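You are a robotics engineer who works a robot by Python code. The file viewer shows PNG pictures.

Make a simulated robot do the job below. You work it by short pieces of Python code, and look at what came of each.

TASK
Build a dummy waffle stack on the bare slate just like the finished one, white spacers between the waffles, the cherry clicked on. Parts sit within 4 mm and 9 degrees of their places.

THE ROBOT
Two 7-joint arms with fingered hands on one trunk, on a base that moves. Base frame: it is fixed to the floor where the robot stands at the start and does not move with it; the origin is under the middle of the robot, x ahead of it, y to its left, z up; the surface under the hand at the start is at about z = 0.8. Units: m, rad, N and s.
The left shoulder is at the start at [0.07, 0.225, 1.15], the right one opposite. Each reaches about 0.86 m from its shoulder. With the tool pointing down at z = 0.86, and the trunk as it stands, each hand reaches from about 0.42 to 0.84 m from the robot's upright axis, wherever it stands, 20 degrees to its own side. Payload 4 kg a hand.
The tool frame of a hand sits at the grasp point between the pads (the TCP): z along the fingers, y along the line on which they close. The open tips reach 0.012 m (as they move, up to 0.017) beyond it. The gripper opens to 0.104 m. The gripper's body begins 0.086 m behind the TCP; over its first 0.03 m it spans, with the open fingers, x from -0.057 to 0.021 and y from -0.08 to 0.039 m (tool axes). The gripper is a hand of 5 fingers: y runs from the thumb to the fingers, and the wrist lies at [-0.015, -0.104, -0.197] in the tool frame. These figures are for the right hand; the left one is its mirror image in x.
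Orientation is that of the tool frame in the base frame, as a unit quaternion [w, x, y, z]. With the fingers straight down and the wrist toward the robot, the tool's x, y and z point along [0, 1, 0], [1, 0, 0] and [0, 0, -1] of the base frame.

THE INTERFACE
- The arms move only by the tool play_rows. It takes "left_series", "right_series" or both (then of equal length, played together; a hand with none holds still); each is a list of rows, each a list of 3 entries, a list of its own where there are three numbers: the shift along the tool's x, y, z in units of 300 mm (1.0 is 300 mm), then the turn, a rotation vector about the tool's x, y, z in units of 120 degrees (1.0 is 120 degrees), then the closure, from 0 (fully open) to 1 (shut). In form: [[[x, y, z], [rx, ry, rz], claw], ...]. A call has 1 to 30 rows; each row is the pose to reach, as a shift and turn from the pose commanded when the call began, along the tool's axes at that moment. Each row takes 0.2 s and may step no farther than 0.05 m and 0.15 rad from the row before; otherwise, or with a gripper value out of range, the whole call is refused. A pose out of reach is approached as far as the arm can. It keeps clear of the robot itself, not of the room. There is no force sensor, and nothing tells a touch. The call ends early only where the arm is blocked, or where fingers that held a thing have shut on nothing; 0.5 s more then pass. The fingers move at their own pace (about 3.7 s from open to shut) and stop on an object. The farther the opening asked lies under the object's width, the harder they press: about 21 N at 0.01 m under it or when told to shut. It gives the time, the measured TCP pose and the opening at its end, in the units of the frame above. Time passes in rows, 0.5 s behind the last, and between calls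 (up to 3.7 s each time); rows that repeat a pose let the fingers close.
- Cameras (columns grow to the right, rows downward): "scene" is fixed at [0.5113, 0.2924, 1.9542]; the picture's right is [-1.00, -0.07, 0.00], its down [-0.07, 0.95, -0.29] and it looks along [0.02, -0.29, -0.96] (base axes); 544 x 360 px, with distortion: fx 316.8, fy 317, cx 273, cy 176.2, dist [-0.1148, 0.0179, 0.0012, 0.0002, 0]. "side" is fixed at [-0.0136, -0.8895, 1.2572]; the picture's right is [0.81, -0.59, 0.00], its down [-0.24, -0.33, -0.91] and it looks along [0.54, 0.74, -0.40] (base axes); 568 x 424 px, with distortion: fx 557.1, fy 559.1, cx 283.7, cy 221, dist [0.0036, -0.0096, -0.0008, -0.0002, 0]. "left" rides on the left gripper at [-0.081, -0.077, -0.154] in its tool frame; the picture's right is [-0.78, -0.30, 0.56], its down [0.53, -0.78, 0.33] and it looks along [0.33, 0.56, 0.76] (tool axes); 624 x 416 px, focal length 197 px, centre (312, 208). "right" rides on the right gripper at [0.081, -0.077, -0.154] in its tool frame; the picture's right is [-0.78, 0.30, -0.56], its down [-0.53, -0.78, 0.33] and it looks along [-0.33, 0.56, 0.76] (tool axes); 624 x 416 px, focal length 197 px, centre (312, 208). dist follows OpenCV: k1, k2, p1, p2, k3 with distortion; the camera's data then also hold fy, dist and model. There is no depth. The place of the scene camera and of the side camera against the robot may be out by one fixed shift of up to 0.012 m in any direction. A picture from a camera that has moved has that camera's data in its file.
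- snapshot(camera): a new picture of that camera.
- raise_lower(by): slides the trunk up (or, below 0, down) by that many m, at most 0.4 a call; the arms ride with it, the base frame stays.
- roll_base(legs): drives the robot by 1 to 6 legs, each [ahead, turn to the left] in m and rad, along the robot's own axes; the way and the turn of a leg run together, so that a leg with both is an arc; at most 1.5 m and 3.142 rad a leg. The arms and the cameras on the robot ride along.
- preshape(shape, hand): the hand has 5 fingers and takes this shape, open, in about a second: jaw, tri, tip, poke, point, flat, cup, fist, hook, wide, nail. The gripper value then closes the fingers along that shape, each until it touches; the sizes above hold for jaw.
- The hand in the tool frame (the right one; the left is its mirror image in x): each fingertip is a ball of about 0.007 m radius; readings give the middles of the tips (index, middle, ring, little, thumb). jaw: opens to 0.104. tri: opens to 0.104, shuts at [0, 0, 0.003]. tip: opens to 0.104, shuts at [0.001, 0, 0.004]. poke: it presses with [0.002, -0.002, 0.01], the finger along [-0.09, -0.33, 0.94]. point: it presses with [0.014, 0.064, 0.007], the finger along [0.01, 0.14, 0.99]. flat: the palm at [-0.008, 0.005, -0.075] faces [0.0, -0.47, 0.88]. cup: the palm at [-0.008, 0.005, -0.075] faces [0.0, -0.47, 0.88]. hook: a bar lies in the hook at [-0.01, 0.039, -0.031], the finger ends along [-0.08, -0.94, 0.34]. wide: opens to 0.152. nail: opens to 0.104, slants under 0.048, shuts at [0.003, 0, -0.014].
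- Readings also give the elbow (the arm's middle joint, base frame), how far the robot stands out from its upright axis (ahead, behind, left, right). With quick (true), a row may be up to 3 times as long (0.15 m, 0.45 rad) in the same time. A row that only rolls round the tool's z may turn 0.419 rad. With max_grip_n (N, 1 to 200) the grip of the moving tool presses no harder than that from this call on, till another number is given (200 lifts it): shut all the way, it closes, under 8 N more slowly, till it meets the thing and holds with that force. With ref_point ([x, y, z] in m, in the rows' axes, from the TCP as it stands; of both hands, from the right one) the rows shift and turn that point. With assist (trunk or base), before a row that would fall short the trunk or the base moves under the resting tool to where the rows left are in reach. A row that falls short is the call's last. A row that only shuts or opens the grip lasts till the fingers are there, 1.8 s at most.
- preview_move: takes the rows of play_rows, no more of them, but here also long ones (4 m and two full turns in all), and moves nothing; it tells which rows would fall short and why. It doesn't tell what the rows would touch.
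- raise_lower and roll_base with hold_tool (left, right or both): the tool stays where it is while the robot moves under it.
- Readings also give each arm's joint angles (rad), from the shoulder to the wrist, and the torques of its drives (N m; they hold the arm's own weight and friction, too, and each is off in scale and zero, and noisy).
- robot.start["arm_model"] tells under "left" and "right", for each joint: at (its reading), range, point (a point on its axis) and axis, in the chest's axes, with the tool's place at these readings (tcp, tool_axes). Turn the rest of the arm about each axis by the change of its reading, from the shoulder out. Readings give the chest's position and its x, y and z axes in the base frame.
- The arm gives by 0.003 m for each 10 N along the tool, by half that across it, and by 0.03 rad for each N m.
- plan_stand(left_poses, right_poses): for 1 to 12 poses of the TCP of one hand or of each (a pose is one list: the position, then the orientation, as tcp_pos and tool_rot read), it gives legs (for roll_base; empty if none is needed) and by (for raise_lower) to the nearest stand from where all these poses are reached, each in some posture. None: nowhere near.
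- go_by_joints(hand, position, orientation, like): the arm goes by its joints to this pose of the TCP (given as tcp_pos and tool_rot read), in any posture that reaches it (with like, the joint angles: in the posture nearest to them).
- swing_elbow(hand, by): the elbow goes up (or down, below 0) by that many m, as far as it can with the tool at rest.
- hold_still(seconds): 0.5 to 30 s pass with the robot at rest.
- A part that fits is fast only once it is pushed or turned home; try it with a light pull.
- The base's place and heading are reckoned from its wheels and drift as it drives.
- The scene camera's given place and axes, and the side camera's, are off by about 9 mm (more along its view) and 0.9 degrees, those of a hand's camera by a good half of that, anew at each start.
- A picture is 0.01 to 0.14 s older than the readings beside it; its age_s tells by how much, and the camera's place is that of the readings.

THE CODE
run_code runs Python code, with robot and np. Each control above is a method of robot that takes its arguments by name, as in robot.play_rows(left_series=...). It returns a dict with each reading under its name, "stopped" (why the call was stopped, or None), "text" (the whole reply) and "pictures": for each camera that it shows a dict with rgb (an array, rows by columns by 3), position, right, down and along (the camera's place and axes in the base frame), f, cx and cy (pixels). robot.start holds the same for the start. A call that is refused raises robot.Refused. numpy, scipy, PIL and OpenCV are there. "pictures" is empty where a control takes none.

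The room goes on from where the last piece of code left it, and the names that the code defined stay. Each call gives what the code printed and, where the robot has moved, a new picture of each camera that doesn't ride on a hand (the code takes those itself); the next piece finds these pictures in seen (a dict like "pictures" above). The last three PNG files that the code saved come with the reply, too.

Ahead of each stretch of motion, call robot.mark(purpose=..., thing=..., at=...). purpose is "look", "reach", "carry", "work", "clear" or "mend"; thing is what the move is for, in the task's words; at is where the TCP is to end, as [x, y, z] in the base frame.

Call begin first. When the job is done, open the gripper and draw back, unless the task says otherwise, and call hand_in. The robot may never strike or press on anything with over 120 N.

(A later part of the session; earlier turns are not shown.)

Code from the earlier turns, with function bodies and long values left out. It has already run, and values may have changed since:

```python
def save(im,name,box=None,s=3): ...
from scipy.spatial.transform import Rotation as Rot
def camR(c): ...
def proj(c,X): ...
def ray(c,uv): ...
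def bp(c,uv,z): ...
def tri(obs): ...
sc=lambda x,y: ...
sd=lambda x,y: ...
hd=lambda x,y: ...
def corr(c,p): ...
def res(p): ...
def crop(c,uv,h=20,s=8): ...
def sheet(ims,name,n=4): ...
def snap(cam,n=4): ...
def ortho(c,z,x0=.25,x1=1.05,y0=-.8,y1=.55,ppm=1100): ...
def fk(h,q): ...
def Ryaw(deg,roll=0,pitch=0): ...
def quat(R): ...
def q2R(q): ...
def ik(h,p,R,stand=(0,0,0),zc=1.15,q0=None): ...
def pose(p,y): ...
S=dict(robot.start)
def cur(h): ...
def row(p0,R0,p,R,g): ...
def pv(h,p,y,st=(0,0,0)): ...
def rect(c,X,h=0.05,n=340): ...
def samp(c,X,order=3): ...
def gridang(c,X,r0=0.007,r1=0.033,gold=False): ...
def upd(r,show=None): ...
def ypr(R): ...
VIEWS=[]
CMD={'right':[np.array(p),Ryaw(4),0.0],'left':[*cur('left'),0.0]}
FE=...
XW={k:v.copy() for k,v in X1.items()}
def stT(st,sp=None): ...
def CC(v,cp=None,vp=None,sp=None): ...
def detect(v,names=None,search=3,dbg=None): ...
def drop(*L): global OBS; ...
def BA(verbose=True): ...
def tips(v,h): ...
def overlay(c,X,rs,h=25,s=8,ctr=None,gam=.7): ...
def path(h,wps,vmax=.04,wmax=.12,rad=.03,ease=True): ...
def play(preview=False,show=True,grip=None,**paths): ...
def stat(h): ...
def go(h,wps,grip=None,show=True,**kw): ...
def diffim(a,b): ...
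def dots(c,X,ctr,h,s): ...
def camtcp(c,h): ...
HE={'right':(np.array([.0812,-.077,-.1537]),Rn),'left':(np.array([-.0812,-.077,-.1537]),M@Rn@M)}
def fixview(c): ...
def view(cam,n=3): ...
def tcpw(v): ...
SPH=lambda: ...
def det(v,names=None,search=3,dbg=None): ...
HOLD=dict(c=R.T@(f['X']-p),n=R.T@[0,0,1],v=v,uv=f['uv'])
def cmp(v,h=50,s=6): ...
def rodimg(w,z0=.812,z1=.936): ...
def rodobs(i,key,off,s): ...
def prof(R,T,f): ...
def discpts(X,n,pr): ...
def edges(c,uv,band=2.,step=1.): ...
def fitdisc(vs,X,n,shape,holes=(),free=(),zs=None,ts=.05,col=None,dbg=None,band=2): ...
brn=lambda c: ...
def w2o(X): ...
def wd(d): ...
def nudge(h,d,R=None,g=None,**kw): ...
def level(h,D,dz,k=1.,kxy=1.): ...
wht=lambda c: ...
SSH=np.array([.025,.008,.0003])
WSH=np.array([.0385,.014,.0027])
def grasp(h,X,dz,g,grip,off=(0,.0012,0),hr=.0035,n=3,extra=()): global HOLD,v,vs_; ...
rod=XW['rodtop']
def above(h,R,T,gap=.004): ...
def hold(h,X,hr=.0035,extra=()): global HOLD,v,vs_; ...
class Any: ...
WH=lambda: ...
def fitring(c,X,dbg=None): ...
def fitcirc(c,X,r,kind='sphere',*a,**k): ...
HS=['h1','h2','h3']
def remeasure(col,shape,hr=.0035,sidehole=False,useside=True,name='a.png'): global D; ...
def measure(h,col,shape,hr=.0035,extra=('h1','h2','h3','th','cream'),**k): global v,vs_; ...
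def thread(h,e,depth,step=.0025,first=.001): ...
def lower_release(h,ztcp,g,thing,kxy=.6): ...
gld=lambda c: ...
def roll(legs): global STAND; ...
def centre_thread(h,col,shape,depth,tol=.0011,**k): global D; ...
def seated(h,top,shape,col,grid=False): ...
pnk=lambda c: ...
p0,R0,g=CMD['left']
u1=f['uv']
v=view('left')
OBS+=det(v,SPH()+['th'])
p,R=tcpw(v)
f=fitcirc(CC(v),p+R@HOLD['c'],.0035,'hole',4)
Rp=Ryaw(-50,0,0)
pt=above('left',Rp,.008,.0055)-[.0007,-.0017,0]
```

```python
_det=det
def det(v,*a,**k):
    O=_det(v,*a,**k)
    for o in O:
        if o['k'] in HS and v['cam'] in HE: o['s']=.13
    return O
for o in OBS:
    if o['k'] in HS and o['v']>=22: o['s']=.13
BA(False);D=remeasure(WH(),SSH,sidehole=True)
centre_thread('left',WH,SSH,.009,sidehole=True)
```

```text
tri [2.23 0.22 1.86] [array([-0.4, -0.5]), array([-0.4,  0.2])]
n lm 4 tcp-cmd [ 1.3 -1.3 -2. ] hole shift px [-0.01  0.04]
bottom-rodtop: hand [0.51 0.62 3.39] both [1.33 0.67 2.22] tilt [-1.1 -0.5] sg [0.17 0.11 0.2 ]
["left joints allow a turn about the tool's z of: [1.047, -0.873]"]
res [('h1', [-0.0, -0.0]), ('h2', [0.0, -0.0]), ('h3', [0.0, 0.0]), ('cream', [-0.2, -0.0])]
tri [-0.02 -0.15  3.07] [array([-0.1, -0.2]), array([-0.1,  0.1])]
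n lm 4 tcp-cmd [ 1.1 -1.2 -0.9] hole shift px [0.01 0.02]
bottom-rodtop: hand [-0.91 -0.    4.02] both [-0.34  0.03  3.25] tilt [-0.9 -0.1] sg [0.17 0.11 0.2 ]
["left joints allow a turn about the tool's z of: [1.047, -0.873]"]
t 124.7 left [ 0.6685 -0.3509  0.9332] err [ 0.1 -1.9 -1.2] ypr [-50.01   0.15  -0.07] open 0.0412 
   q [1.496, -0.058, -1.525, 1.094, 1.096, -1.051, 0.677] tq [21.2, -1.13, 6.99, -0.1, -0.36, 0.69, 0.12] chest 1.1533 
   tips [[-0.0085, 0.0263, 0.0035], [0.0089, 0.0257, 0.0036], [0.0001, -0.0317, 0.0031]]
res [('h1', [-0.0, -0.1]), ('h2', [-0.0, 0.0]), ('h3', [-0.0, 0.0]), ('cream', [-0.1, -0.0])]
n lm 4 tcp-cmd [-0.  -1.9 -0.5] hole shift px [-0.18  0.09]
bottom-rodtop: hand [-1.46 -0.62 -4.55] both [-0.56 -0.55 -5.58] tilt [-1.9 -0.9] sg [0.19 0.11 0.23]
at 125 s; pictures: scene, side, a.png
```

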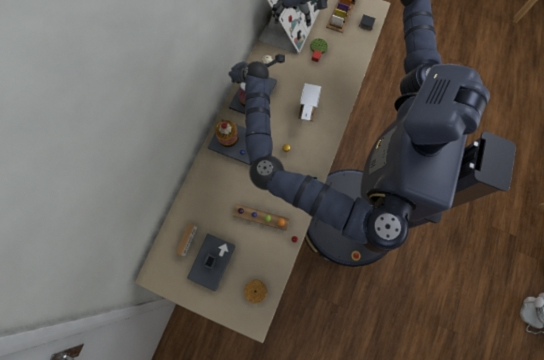

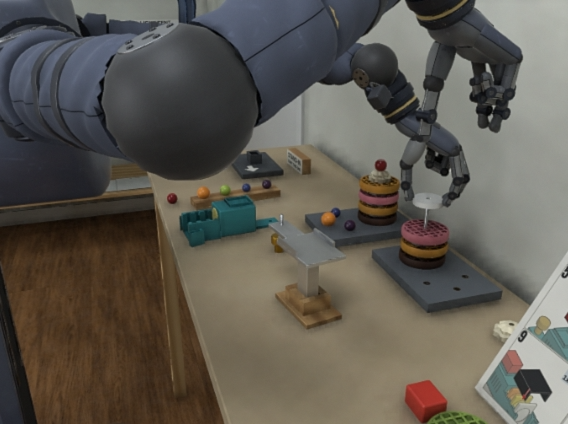

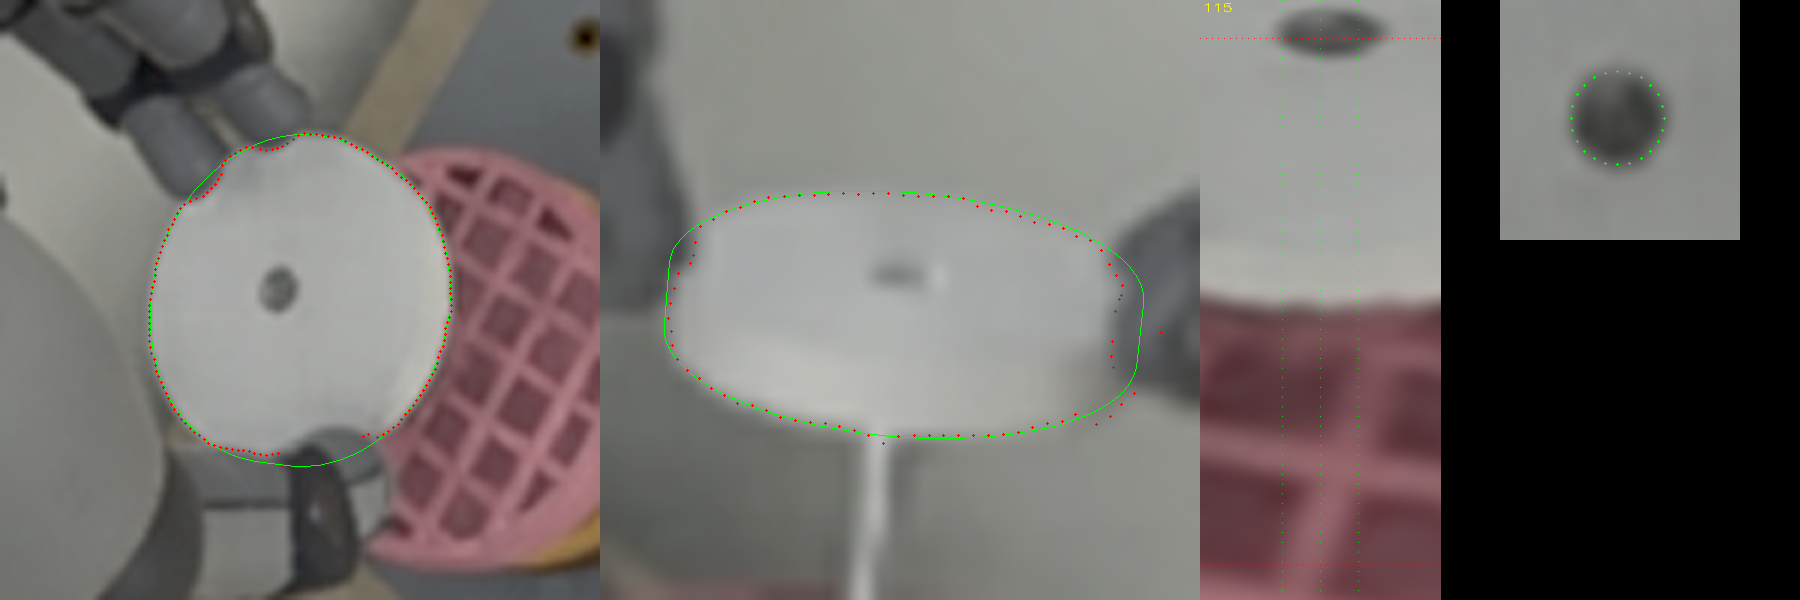

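```python
lower_release('left',.8905,.38,'white spacer');seated('left',.066,SSH,wht)
s_=w2o(XW['goldL']);Rg=Ryaw(5,0,0);p0=CMD['left'][0]
robot.mark(purpose='reach',thing='gold waffle',at=[s_[0],s_[1],.813])
W=[(p0+[0,0,.095],None,.3),([.64,-.18,.99],Ryaw(-42),.2),([s_[0]+.01,s_[1]-.04,.92],Rg,.12),([s_[0],s_[1],.87],Rg,.12),([s_[0],s_[1],.832],Rg,.12)]
ok=play(preview=True,left=path('left',W+[([s_[0],s_[1],.9],Rg,.12),([.64,-.1,.97],Ryaw(-45),.12),(p0+[0,0,.09],Ryaw(-59),.12),(p0,Ryaw(-59),.12)]));print(ok)
if ok:
    go('left',W,vmax=.042,rad=.028)
    v=view('left');dbg=[]
    OBS+=det(v,SPH()+['goldL'],search=4,dbg=dbg);BA(['goldL']);print(tcpw(v)[0],gridang(CC(v),XW['goldL'],.007,.025))
    sheet(dbg,'b.png',7);save(v['rgb'],'c.png',None,2)
```

```text
["left joints allow a turn about the tool's z of: [1.047, -0.873]"]
t 126.2 left [ 0.669  -0.3506  0.8895] err [ 0.2 -1.9 -1.5] ypr [-50.01   0.08  -0.22] open 0.0412 
   q [1.421, -0.065, -1.553, 1.068, 1.038, -0.99, 0.684] tq [21.61, -0.19, 7.03, 0.86, -0.54, 0.57, 0.11] chest 1.1531 
   tips [[-0.0085, 0.0263, 0.0035], [0.0089, 0.0257, 0.0036], [0.0001, -0.0317, 0.0031]]
["left joints allow a turn about the tool's z of: [1.047, -0.873]"]
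t 127.7 left [ 0.6692 -0.3504  0.8898] err [ 0.4 -1.7 -1.2] ypr [-50.01   0.08  -0.22] open 0.0658 
   q [1.421, -0.065, -1.552, 1.068, 1.038, -0.99, 0.686] tq [21.7, -0.95, 7.2, 0.65, -0.41, 0.48, 0.02] chest 1.1531 
   tips [[-0.0091, 0.0391, 0.004], [0.0076, 0.0389, 0.0041], [-0.001, -0.0411, 0.0028]]
seated [-0.7766 -0.4174 66.4942] [-1.5714  0.4305] 
True
["left joints allow a turn about the tool's z of: [0.349, -2.094]"]
t 132.9 left [0.5707 0.3698 0.8329] err [-1.8 -0.6  0.9] ypr [4.94 0.08 0.08] open 0.0914 
   q [1.424, 2.03, -1.944, 2.239, 0.691, -0.688, 1.026] tq [2.67, 2.56, 7.16, 1.27, -0.55, 0.22, 0.07] chest 1.1528 
   tips [[-0.0081, 0.0517, 0.0045], [0.0089, 0.0534, 0.0044], [0.0001, -0.0527, 0.0029]]
scene [-3.6 -0.9 15.7 -7.6 -7.2  1.3] [4.4 3.2 1.4 2.6 3.8 1.3]
side [  1.2   7.8 -14.    9.1  -1.9  -0.6] [0.9 1.  0.8 1.  0.8 1. ]
left [ 2.8  0.8  6.6  9.2 -4.6 -7.6] [0.4 0.4 0.5 0.9 1.2 0.8]
right [  3.5   4.9  -4.3  -4.8  -1.2 -10. ] [0.3 0.3 0.5 0.6 0.6 0.5]
vp 113 [ 0.1 -0.2  0.  -0.2 -0.1  0.4] n 4
vp 115 [ 0.8 -0.3  0.2 -0.5 -0.7  1. ] n 4
vp 118 [ 0.5 -0.1  0.1 -0.1 -0.2  0.2] n 4
vp 120 [ 0.1 -0.1 -0.  -0.  -0.  -0. ] n 1
stands {0: array([0., 0., 0.]), 1: array([ 0.0028, -0.0002, -0.0105])}
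outl []
goldL [0.5787 0.366  0.8153] [0.7 0.7 0.5]
[0.5771 0.3639 0.833 ] (np.float64(-45.0), np.float64(74.0))
at 133 s; pictures: scene, side, a.png, b.png, c.png
```

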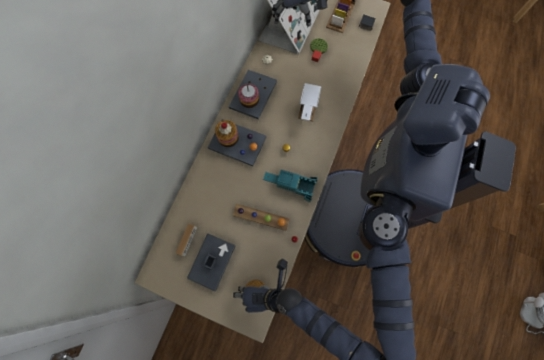

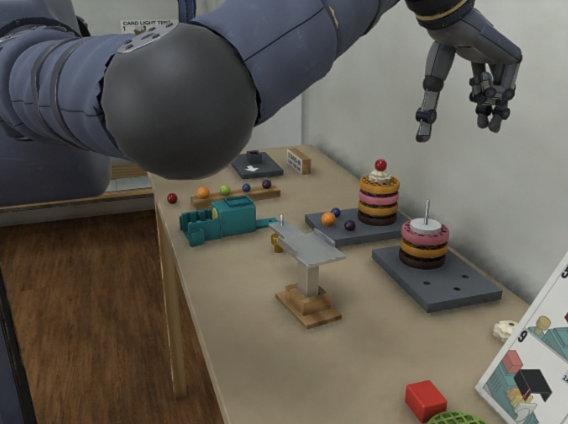

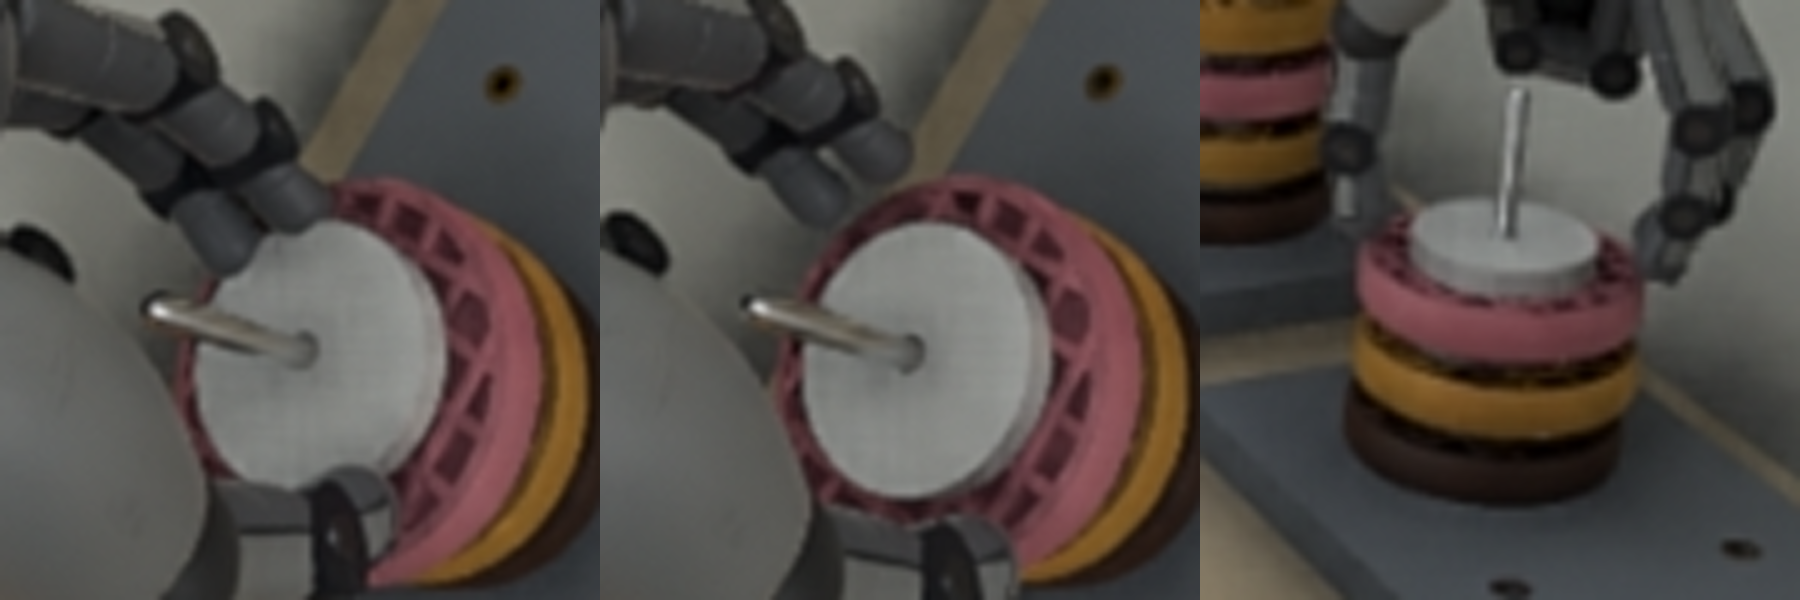

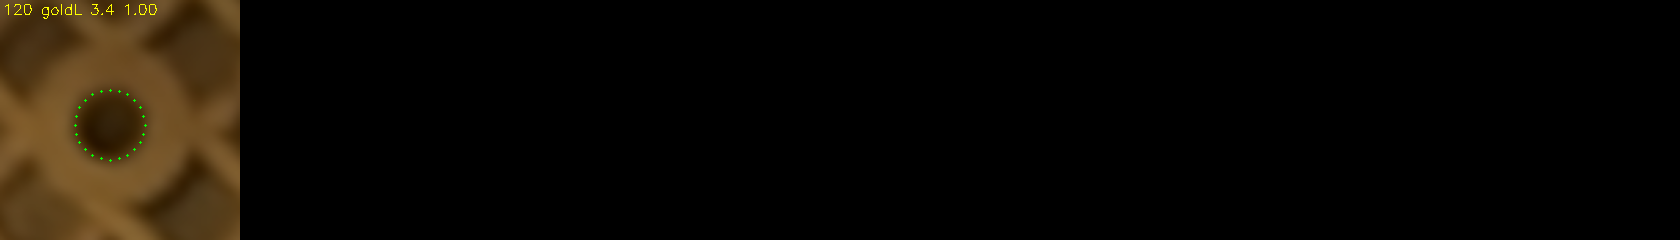

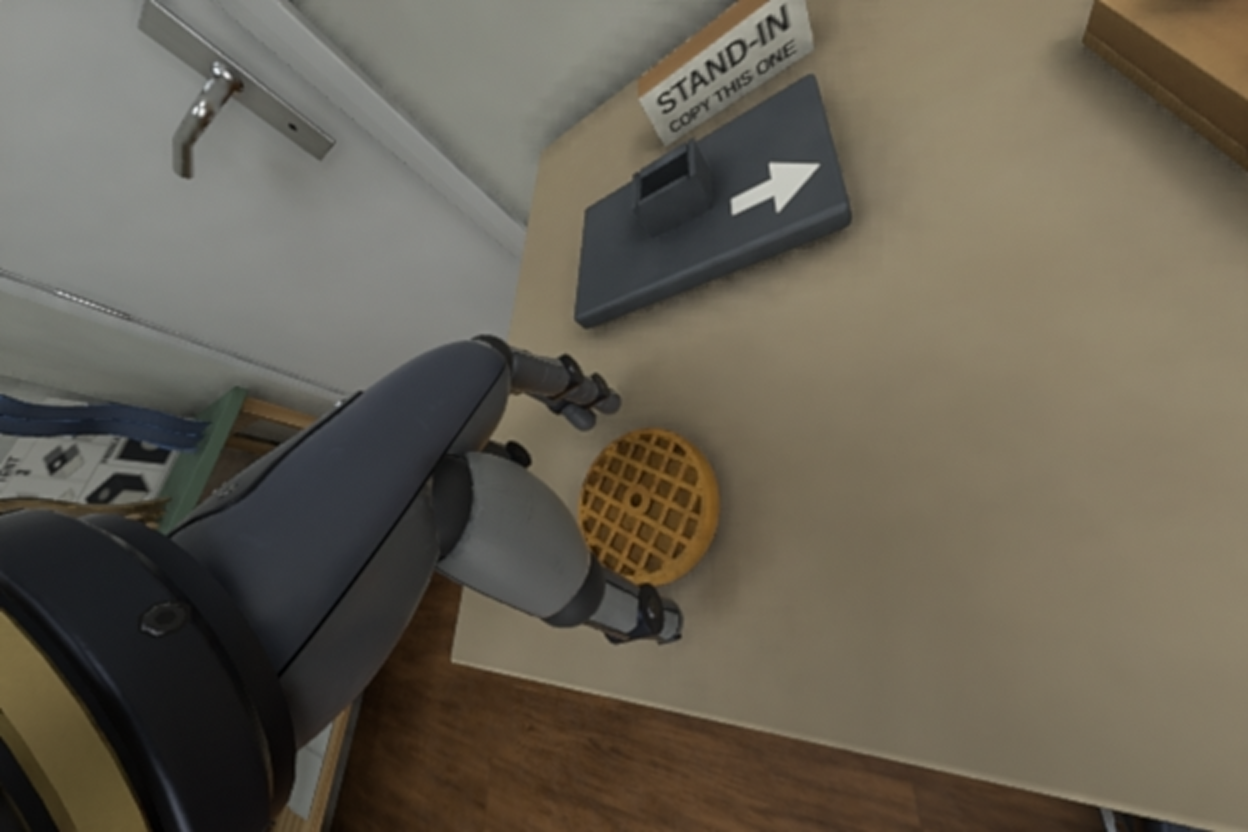

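```python
FE.pop('goldL')
grasp('left',XW['goldL'],-.0013,1.0,8,off=(0,0,0),n=3)
ga=gridang(CC(v),tcpw(v)[0]+tcpw(v)[1]@HOLD['c'],.007,.025);print(ga)
assert .066<S['left_opening']<.079
robot.mark(purpose='carry',thing='gold waffle',at=[rod[0],rod[1],0.898])
Rp=Ryaw(5+(-18.6-90-ga[0]),0,0);pt=above('left',Rp,.014,.0065)-[.0007,-.0015,0];p0=CMD['left'][0]
go('left',[(p0+[.003,-.003,.06],None,None),([.62,.1,.93],Ryaw(-28),None),([.635,-.1,.975],Ryaw(-48),None),([.645,-.24,.98],Rp,None),(pt+[0,0,.022],Rp,None),(pt,Rp,None)],vmax=.034,rad=.02)
D=measure('left',gld,WSH)
```

```text
["left joints allow a turn about the tool's z of: [0.349, -2.094]"]
t 135.7 left [0.5731 0.3709 0.8131] err [-1.  -1.6  0.1] ypr [4.94 0.08 0.08] open 0.0706 
   q [1.44, 1.997, -2.016, 2.201, 0.616, -0.654, 1.086] tq [2.82, 1.65, 6.44, 0.87, -0.62, 0.42, 0.0] chest 1.1528 
   tips [[-0.0081, 0.0417, 0.004], [0.0084, 0.0433, 0.0036], [-0.0001, -0.0422, 0.0033]]
tcp [0.5793 0.3656 0.8136] wanted [0.5787 0.366  0.814 ]
moved [ 0.1 -0.8  0. ] in hand [-0.0004 -0.0005 -0.0018] 0.003390765439042178 1.0
(np.float64(-46.0), np.float64(51.1))
["left joints allow a turn about the tool's z of: [0.873, -1.047]"]
t 141.6 left [ 0.6664 -0.3491  0.9458] err [-1.4 -2.1 -1. ] ypr [-57.37  -0.11  -0.03] open 0.0706 
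   q [1.55, -0.033, -1.56, 1.098, 1.246, -0.99, 0.513] tq [22.37, 0.61, 7.77, 0.0, -0.5, 0.65, 0.11] chest 1.1514 
   tips [[-0.0081, 0.0417, 0.004], [0.0084, 0.0433, 0.0036], [0.0, -0.0432, 0.0025]]
res [('h1', [-0.0, 0.0]), ('h2', [0.0, -0.1]), ('h3', [-0.1, 0.0]), ('cream', [0.1, -0.0])]
n lm 4 tcp-cmd [-1.3 -1.4 -0.4] hole shift px [0.21 0.07]
bottom-rodtop: hand [-2.18  0.15  6.12] both [-2.03 -0.13  5.87] tilt [ 0.5 -0. ] sg [0.13 0.12 0.16]
at 142 s; pictures: scene, side, a.png
```

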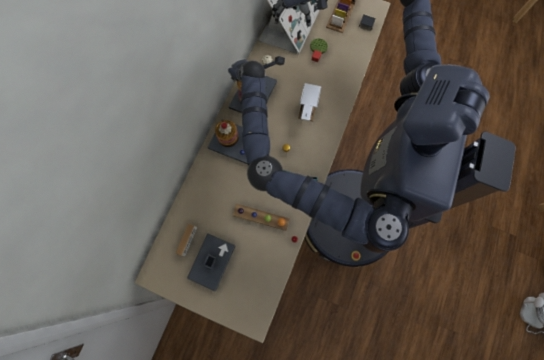

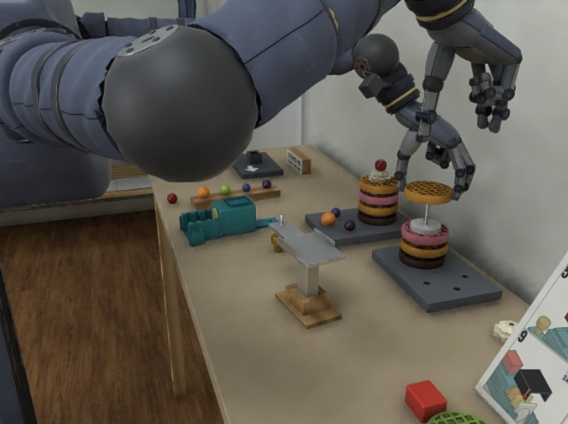

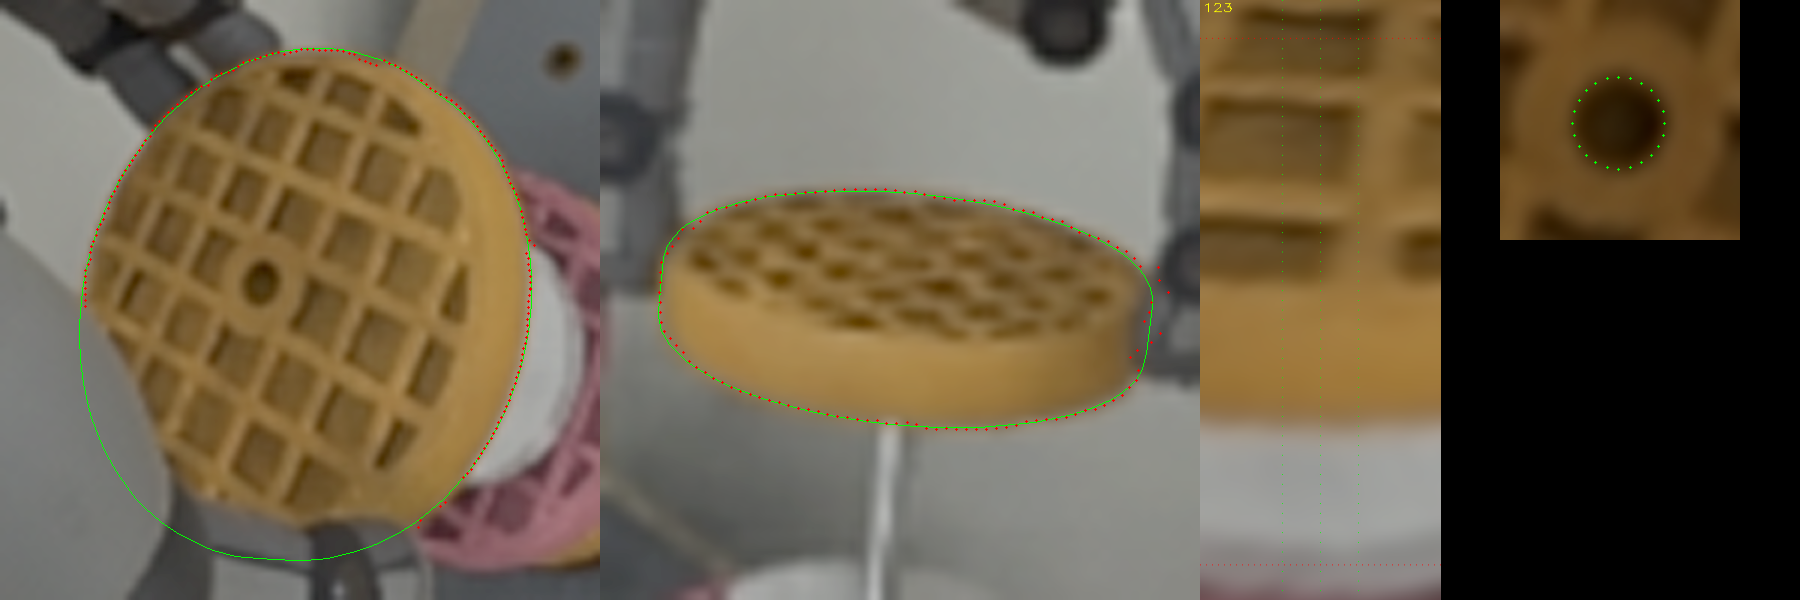

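```python
centre_thread('left',lambda:gld,WSH,.010)
c0=XW['cherry0'];print(c0-XW['rodbase'],XW['cream'],XW['rodtop'],XW['rodbase'])
ims=[rect(CC(VIEWS[i]),XW['cream']-[0,0,dz],.03,300) for i in (57,86,87) for dz in(.012,)]+[crop(VIEWS[i],proj(CC(VIEWS[i]),XW['cream']-[0,0,.01])[0],25,6) for i in (1,57,87)]
ims+=[rect(CC(VIEWS[i]),np.r_[c0[:2],XW['rodbase'][2]+.088],.03,300) for i in (57,86,84)]+[crop(VIEWS[i],proj(CC(VIEWS[i]),c0-[0,0,.015])[0],25,6) for i in (46,57,85)]
sheet(ims,'b.png',6)
```

```text
["left joints allow a turn about the tool's z of: [0.873, -1.047]"]
res [('h1', [-0.1, -0.1]), ('h2', [-0.0, 0.1]), ('h3', [0.0, -0.0]), ('cream', [0.2, -0.1])]
n lm 4 tcp-cmd [-0.3 -2.  -0.9] hole shift px [0.21 0.08]
bottom-rodtop: hand [ 0.66 -0.36  1.44] both [ 1.03 -0.79  0.77] tilt [0.4 0.1] sg [0.13 0.12 0.16]
["left joints allow a turn about the tool's z of: [0.873, -1.047]"]
res [('h1', [-0.1, -0.1]), ('h2', [0.1, 0.1]), ('h3', [0.1, -0.0]), ('cream', [0.1, 0.1])]
n lm 4 tcp-cmd [ 0.1 -1.8  0.2] hole shift px [0.19 0.07]
bottom-rodtop: hand [0.07 0.5  2.57] both [ 0.76 -0.03  1.44] tilt [0.1 0.2] sg [0.13 0.13 0.17]
["left joints allow a turn about the tool's z of: [0.873, -1.047]"]
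t 144.1 left [ 0.6699 -0.3482  0.9307] err [ 1.8 -2.  -1.9] ypr [-57.48  -0.03   0.11] open 0.0705 
   q [1.524, -0.033, -1.569, 1.089, 1.227, -0.97, 0.511] tq [22.06, -0.13, 7.2, -0.6, -0.45, 0.63, -0.07] chest 1.1513 
   tips [[-0.0084, 0.042, 0.0037], [0.0084, 0.0433, 0.0036], [0.0002, -0.044, 0.0025]]
res [('h1', [0.1, 0.0]), ('h2', [-0.0, 0.0]), ('h3', [0.0, 0.0]), ('cream', [-0.1, -0.2])]
n lm 4 tcp-cmd [ 1.1 -1.8 -0.8] hole shift px [0.24 0.06]
bottom-rodtop: hand [ 0.42  0.51 -8.5 ] both [ 0.63  0.25 -8.86] tilt [-0.5  0. ] sg [0.13 0.12 0.16]
[0.0643 0.1725 0.111 ] [ 0.6136 -0.562   0.8211] [ 0.6671 -0.3545  0.928 ] [ 0.6672 -0.3545  0.8191]
at 144 s; pictures: scene, side, a.png, b.png
```

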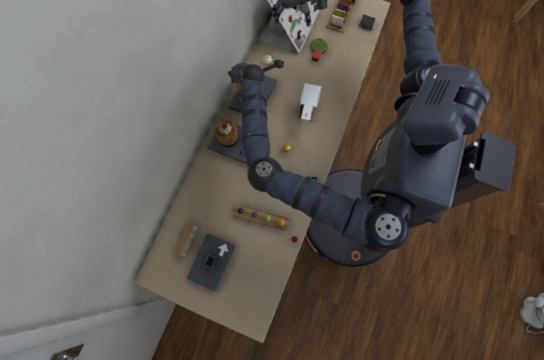

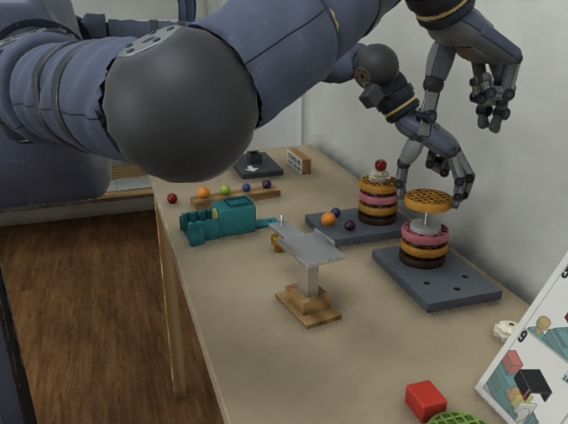

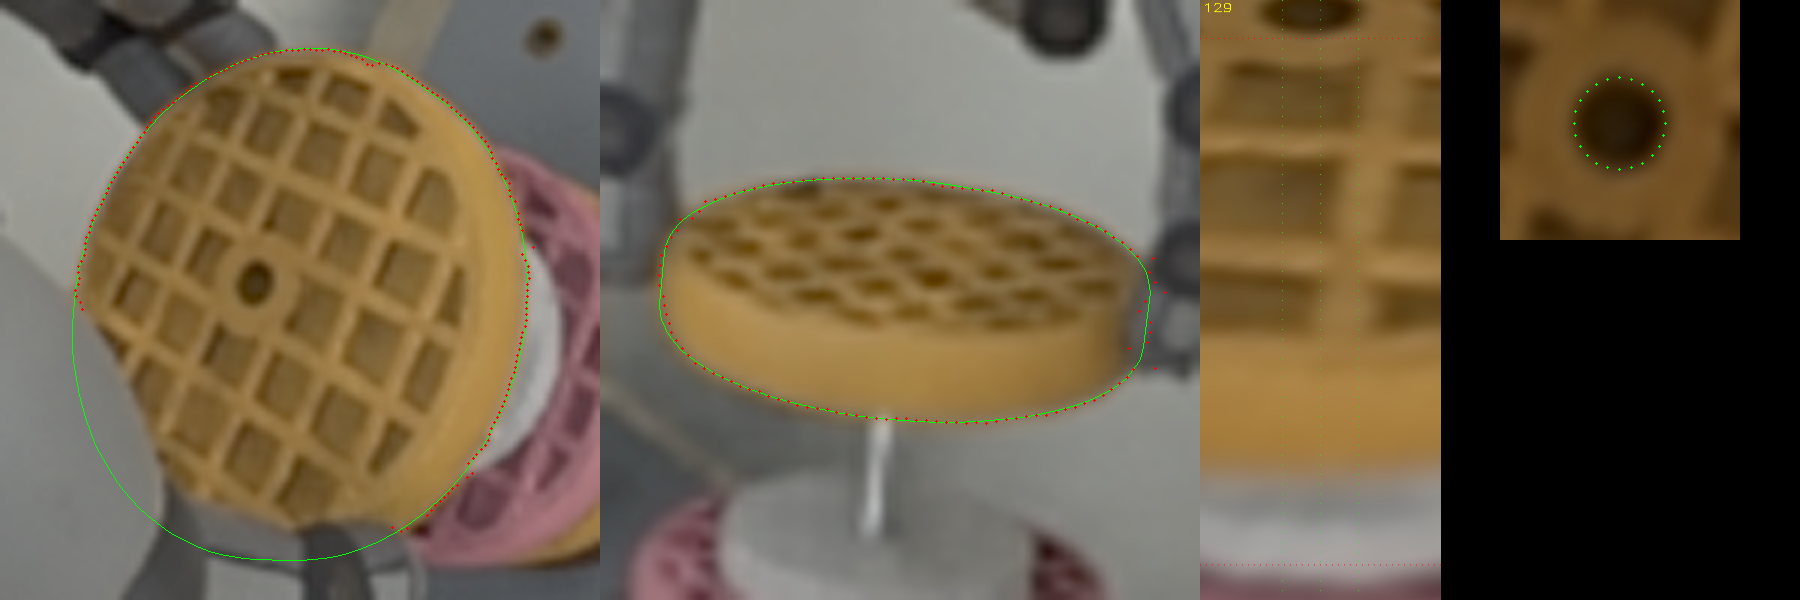

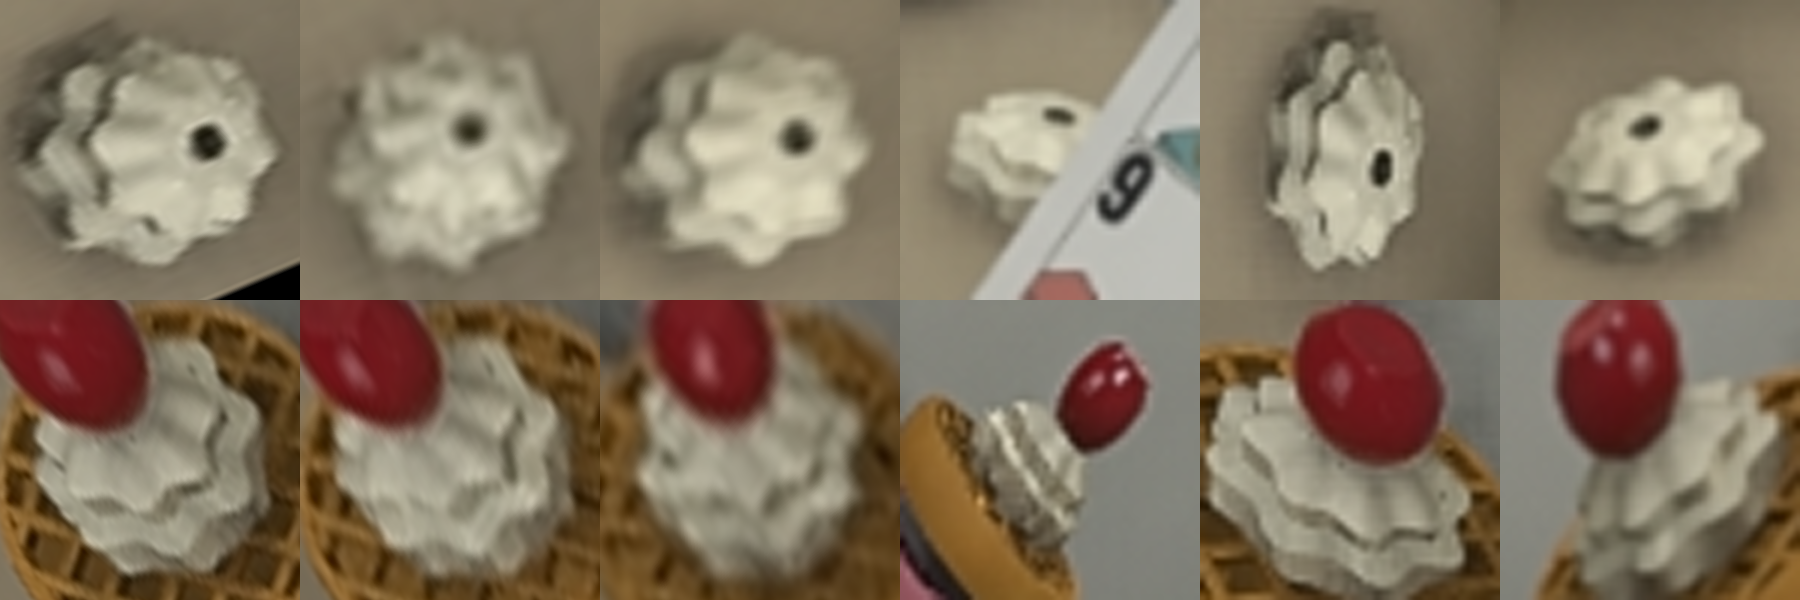

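```python
lower_release('left',.8983,.12,'gold waffle');seated('left',.080,WSH,gld,True)
def rob(p):
    a=np.arctan2(S['chest axes'][0][1],S['chest axes'][0][0]);return Rot.from_euler('z',a).apply(p)+np.array(S['chest position'])*[1,1,0]
s_=w2o(XW['cream']);Rg=Ryaw(-14,0,.2);p0=CMD['left'][0]
robot.mark(purpose='reach',thing='cream',at=[s_[0],s_[1],.812])
PL=path('left',[(p0+[0,0,.095],None,None),([.63,-.17,1.01],Ryaw(-48),None),(rob([.47,.40,1.03]),Ryaw(-20),None)],vmax=.042,rad=.03)
PR=path('right',[([s_[0]-.02,s_[1]+.02,.93],Rg,.4),([s_[0],s_[1],.875],Rg,.4),([s_[0],s_[1],.833],Rg,.4)],vmax=.028,rad=.025)
PR=[tuple(CMD['right'])]*max(0,len(PL)-len(PR))+PR
assert play(preview=True,left=PL,right=PR)
play(left=PL,right=PR)
v=view('right');vs_=view('side');dbg=[]
OBS+=det(v,SPH()+HS+['cream'],dbg=dbg);BA(['cream']);print(tcpw(v)[0])
sheet(dbg,'b.png',7);save(v['rgb'],'c.png',None,2)
```

```text
["left joints allow a turn about the tool's z of: [0.873, -1.047]"]
t 145.5 left [ 0.6685 -0.3489  0.8971] err [ 0.8 -2.6 -2. ] ypr [-57.59  -0.06   0.22] open 0.07 
   q [1.466, -0.037, -1.59, 1.079, 1.178, -0.927, 0.524] tq [21.99, -0.32, 7.34, 1.01, -0.38, 0.64, 0.08] chest 1.1513 
   tips [[-0.0073, 0.0421, 0.0041], [0.0084, 0.0433, 0.0036], [-0.0014, -0.0431, 0.0041]]
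["left joints allow a turn about the tool's z of: [0.873, -1.047]"]
t 147.0 left [ 0.6683 -0.3488  0.8975] err [ 0.6 -2.5 -1.6] ypr [-57.59  -0.17   0.19] open 0.0901 
   q [1.468, -0.037, -1.59, 1.08, 1.178, -0.927, 0.525] tq [21.77, -0.07, 7.58, 0.22, -0.41, 0.54, 0.03] chest 1.1513 
   tips [[-0.0077, 0.0531, 0.0047], [0.0092, 0.0526, 0.0039], [-0.0002, -0.0543, 0.0026]]
seated [-0.9075 -0.2416 79.7586] [-0.1366 -0.6079] (np.float64(-19.0), np.float64(11.6))
["left joints allow a turn about the tool's z of: [3.316, -2.618]", "right joints allow a turn about the tool's z of: [2.269, -1.396]"]
t 151.3 left [0.687  0.2264 1.0301] err [ 0.1 -1.1  0.1] ypr [-20.04  -0.07   0.09] open 0.0902 
   q [1.672, 1.548, -1.417, 2.063, 1.396, -1.22, 0.496] tq [8.99, -0.89, 7.87, -1.0, -0.55, 0.61, 0.03] chest 1.1515 
   tips [[-0.0077, 0.0531, 0.0047], [0.0092, 0.0526, 0.0039], [-0.0002, -0.0543, 0.0026]]
t 151.3 right [ 0.6219 -0.5581  0.8321] err [ 5.3 -1.7 -0.9] ypr [-14.22  -0.07   0.09] open 0.0634 
   q [1.377, 1.03, -1.665, 1.443, 1.159, -0.717, 0.572] tq [15.67, 1.23, 6.53, 0.8, -0.12, 0.59, 0.09] chest 1.1515 
   tips [[0.0089, 0.0395, 0.0042], [-0.0082, 0.039, 0.0036], [0.0004, -0.0388, 0.0031]]
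scene [-3.5 -0.9 15.7 -7.6 -7.3  1.3] [4.4 3.2 1.4 2.6 3.8 1.3]
side [  1.2   7.9 -14.    9.2  -1.8  -0.7] [0.9 1.  0.8 1.  0.8 1. ]
left [ 2.8  0.7  6.6  9.3 -4.7 -7.5] [0.4 0.4 0.5 0.9 1.2 0.7]
right [  3.5   4.9  -4.3  -4.8  -1.1 -10.1] [0.3 0.3 0.4 0.6 0.6 0.5]
vp 127 [-0.5 -0.4 -0.2 -0.1  0.6 -0.6] n 4
vp 129 [-0.5  0.3 -0.1  0.2  0.5 -0.2] n 4
vp 132 [ 0.  -0.   0.1 -0.3  0.1  0.4] n 4
vp 134 [-0.1  0.  -0.2 -0.2  0.2  0.5] n 4
stands {0: array([0., 0., 0.]), 1: array([ 0.0028, -0.0002, -0.0104])}
outl []
cream [ 0.6135 -0.562   0.8211] [0.3 0.4 0.6]
[ 0.6186 -0.5634  0.8323]
at 151 s; pictures: scene, side, a.png, b.png, c.png
```

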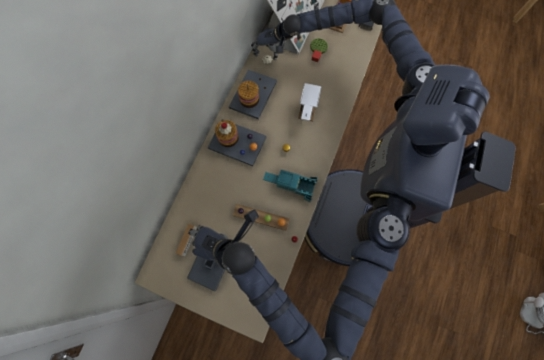

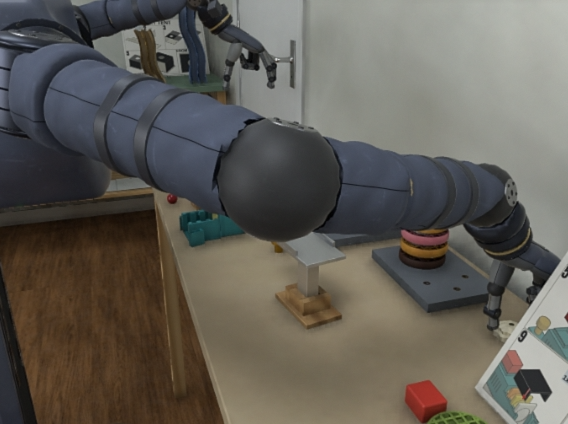

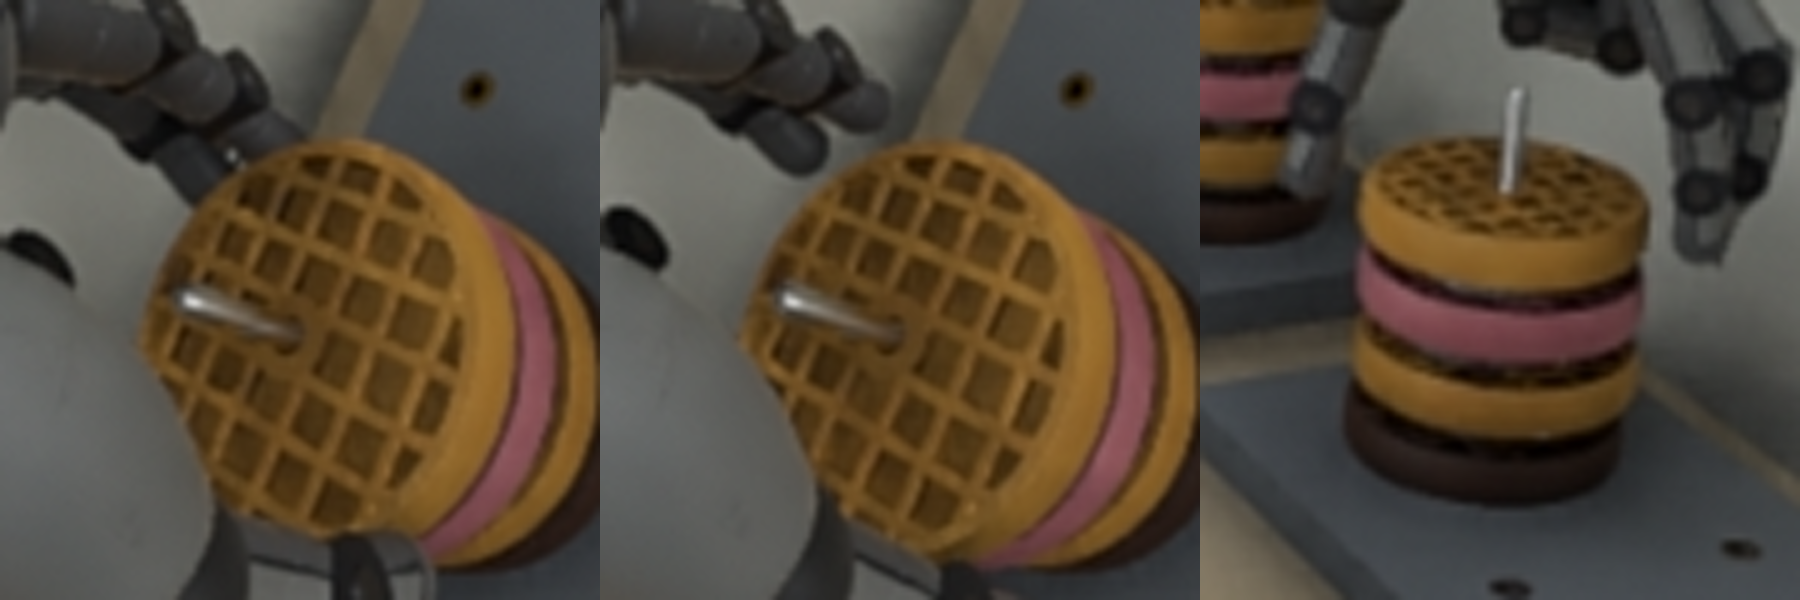

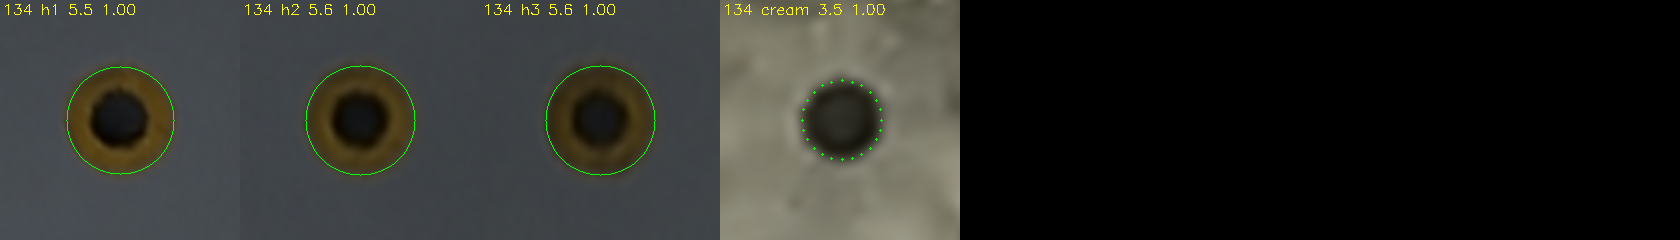

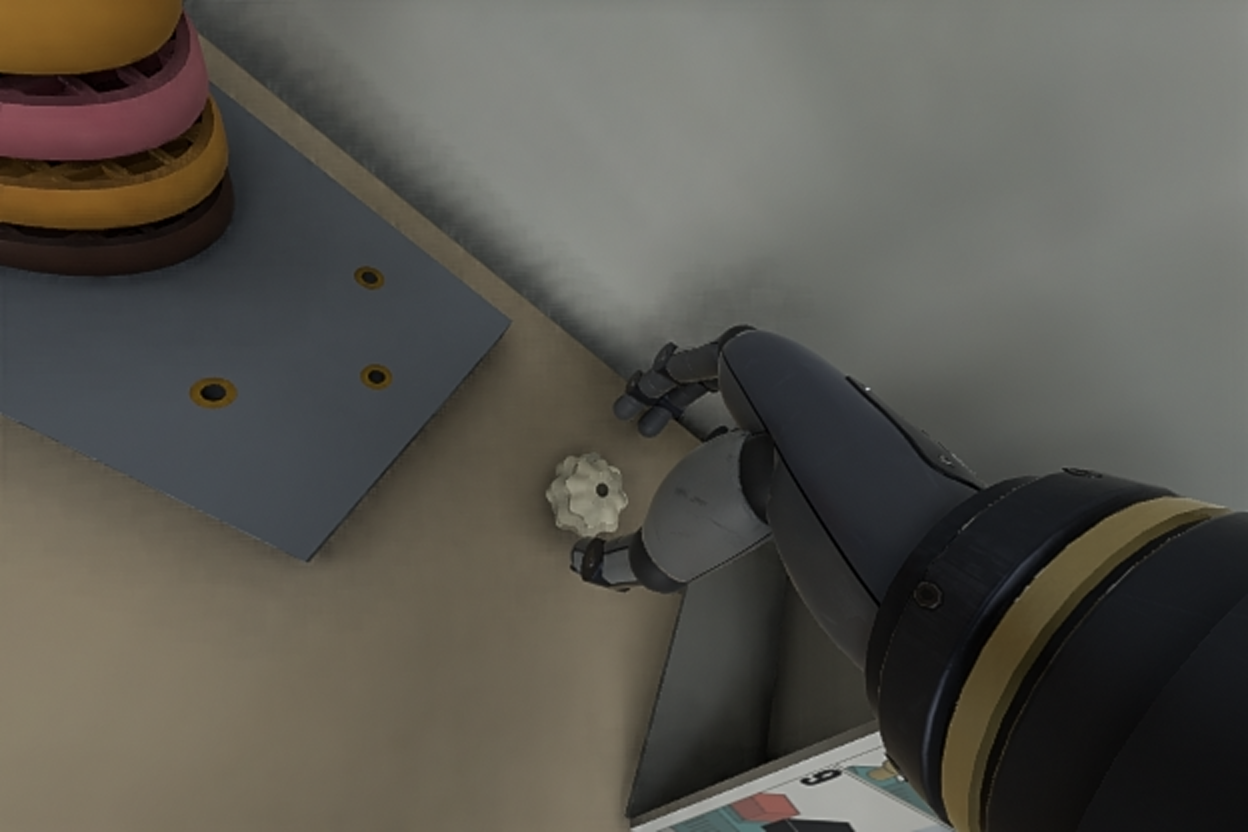

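```python
FE.pop('cream');vcr=v
grasp('right',XW['cream'],-.0097,1.0,5,off=(0,-.001,0),n=4,extra=HS)
print(ypr(tcpw(v)[1]));assert .028<S['right_opening']<.05
robot.mark(purpose='carry',thing='cream',at=[rod[0],rod[1],0.911])
p0,R0,g=CMD['right']
play(right=[(p0+[0,max(0,z-.02)*.3,z],R0,g) for z in (.003,.009,.018,.031,.043,.05)])
v=view('right');OBS+=det(v,HS);BA(False)
p,R=tcpw(v);f=fitcirc(CC(v),p+R@HOLD['c'],.0035,'hole',4);print(f['uv']-HOLD['uv'])
sheet(cmp(v),'a.png',3)
def polar(c,X,ang0=0):
    ims=[]
    a=np.radians(np.arange(0,360,.25))
    for r,h in [(.021,.003),(.021,.006),(.019,.009),(.017,.012),(.014,.015),(.010,.017)]:
        s=samp(c,X+np.c_[r*np.cos(a),r*np.sin(a),a*0+h]);ims.append(np.repeat(s[None],20,0))
    im=np.clip(np.vstack(ims),0,255).astype(np.uint8);im[::4,::180]=(255,0,0);im[-2:]=0;return im
cb=XW['cream']-[0,0,.02];mb=np.r_[XW['cherry0'][:2],XW['rodbase'][2]+.080]
def vdir(w,X):
    d=CC(w)['position']-X;return np.degrees([np.arctan2(d[1],d[0]),np.arcsin(d[2]/np.linalg.norm(d))]).round(),round(np.linalg.norm(d),2)
for i in (134,136,87,57): print('loose',i,vdir(VIEWS[i],cb))
for i in (57,70,86,22,84,43): print('model',i,vdir(VIEWS[i],mb))
sheet([rect(CC(VIEWS[i]),cb+[0,0,.013],.03,450) for i in(134,136,87,57)]+[rect(CC(VIEWS[i]),mb+[0,0,.013],.03,450) for i in(57,70,86,22)],'b.png',4)
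```

```text
["right joints allow a turn about the tool's z of: [2.269, -1.396]"]
t 154.4 right [ 0.6153 -0.5572  0.8125] err [ 2.9 -2.   0.4] ypr [-14.22  -0.05   0.25] open 0.0334 
   q [1.335, 1.025, -1.667, 1.436, 1.126, -0.681, 0.595] tq [14.04, 0.35, 5.18, 0.19, 0.0, 0.45, -0.01] chest 1.1501 
   tips [[0.0096, 0.0193, 0.0046], [-0.0096, 0.0188, 0.0041], [-0.0001, -0.0314, 0.0034]]
tcp [ 0.6136 -0.562   0.8121] wanted [ 0.6145 -0.5623  0.8114]
moved [-5.7  0.3  0. ] in hand [-0.0011 -0.0056 -0.009 ] 0.003623043982749449 1.0
[-14.76  -0.07   0.17]
["right joints allow a turn about the tool's z of: [2.443, -1.571]"]
t 156.0 right [ 0.6162 -0.5494  0.8604] err [ 3.8 -3.2 -1.7] ypr [-14.22  -0.07   0.09] open 0.0326 
   q [1.407, 1.063, -1.623, 1.524, 1.15, -0.798, 0.593] tq [15.55, 0.5, 6.84, 0.54, -0.03, 0.59, 0.01] chest 1.1502 
   tips [[0.0096, 0.0193, 0.0046], [-0.0096, 0.0188, 0.0041], [-0.0001, -0.0314, 0.0034]]
[ 0.0458 -0.1735]
loose 134 (array([120.,  60.]), np.float64(0.22))
loose 136 (array([122.,  56.]), np.float64(0.2))
loose 87 (array([104.,  53.]), np.float64(0.36))
loose 57 (array([97., 48.]), np.float64(0.4))
model 57 (array([-143.,   46.]), np.float64(0.28))
model 70 (array([-145.,   46.]), np.float64(0.28))
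model 86 (array([-141.,   44.]), np.float64(0.52))
model 22 (array([-139.,   38.]), np.float64(0.36))
model 84 (array([-161.,   48.]), np.float64(0.48))
model 43 (array([-144.,   34.]), np.float64(0.4))
at 156 s; pictures: scene, side, a.png, b.png
```

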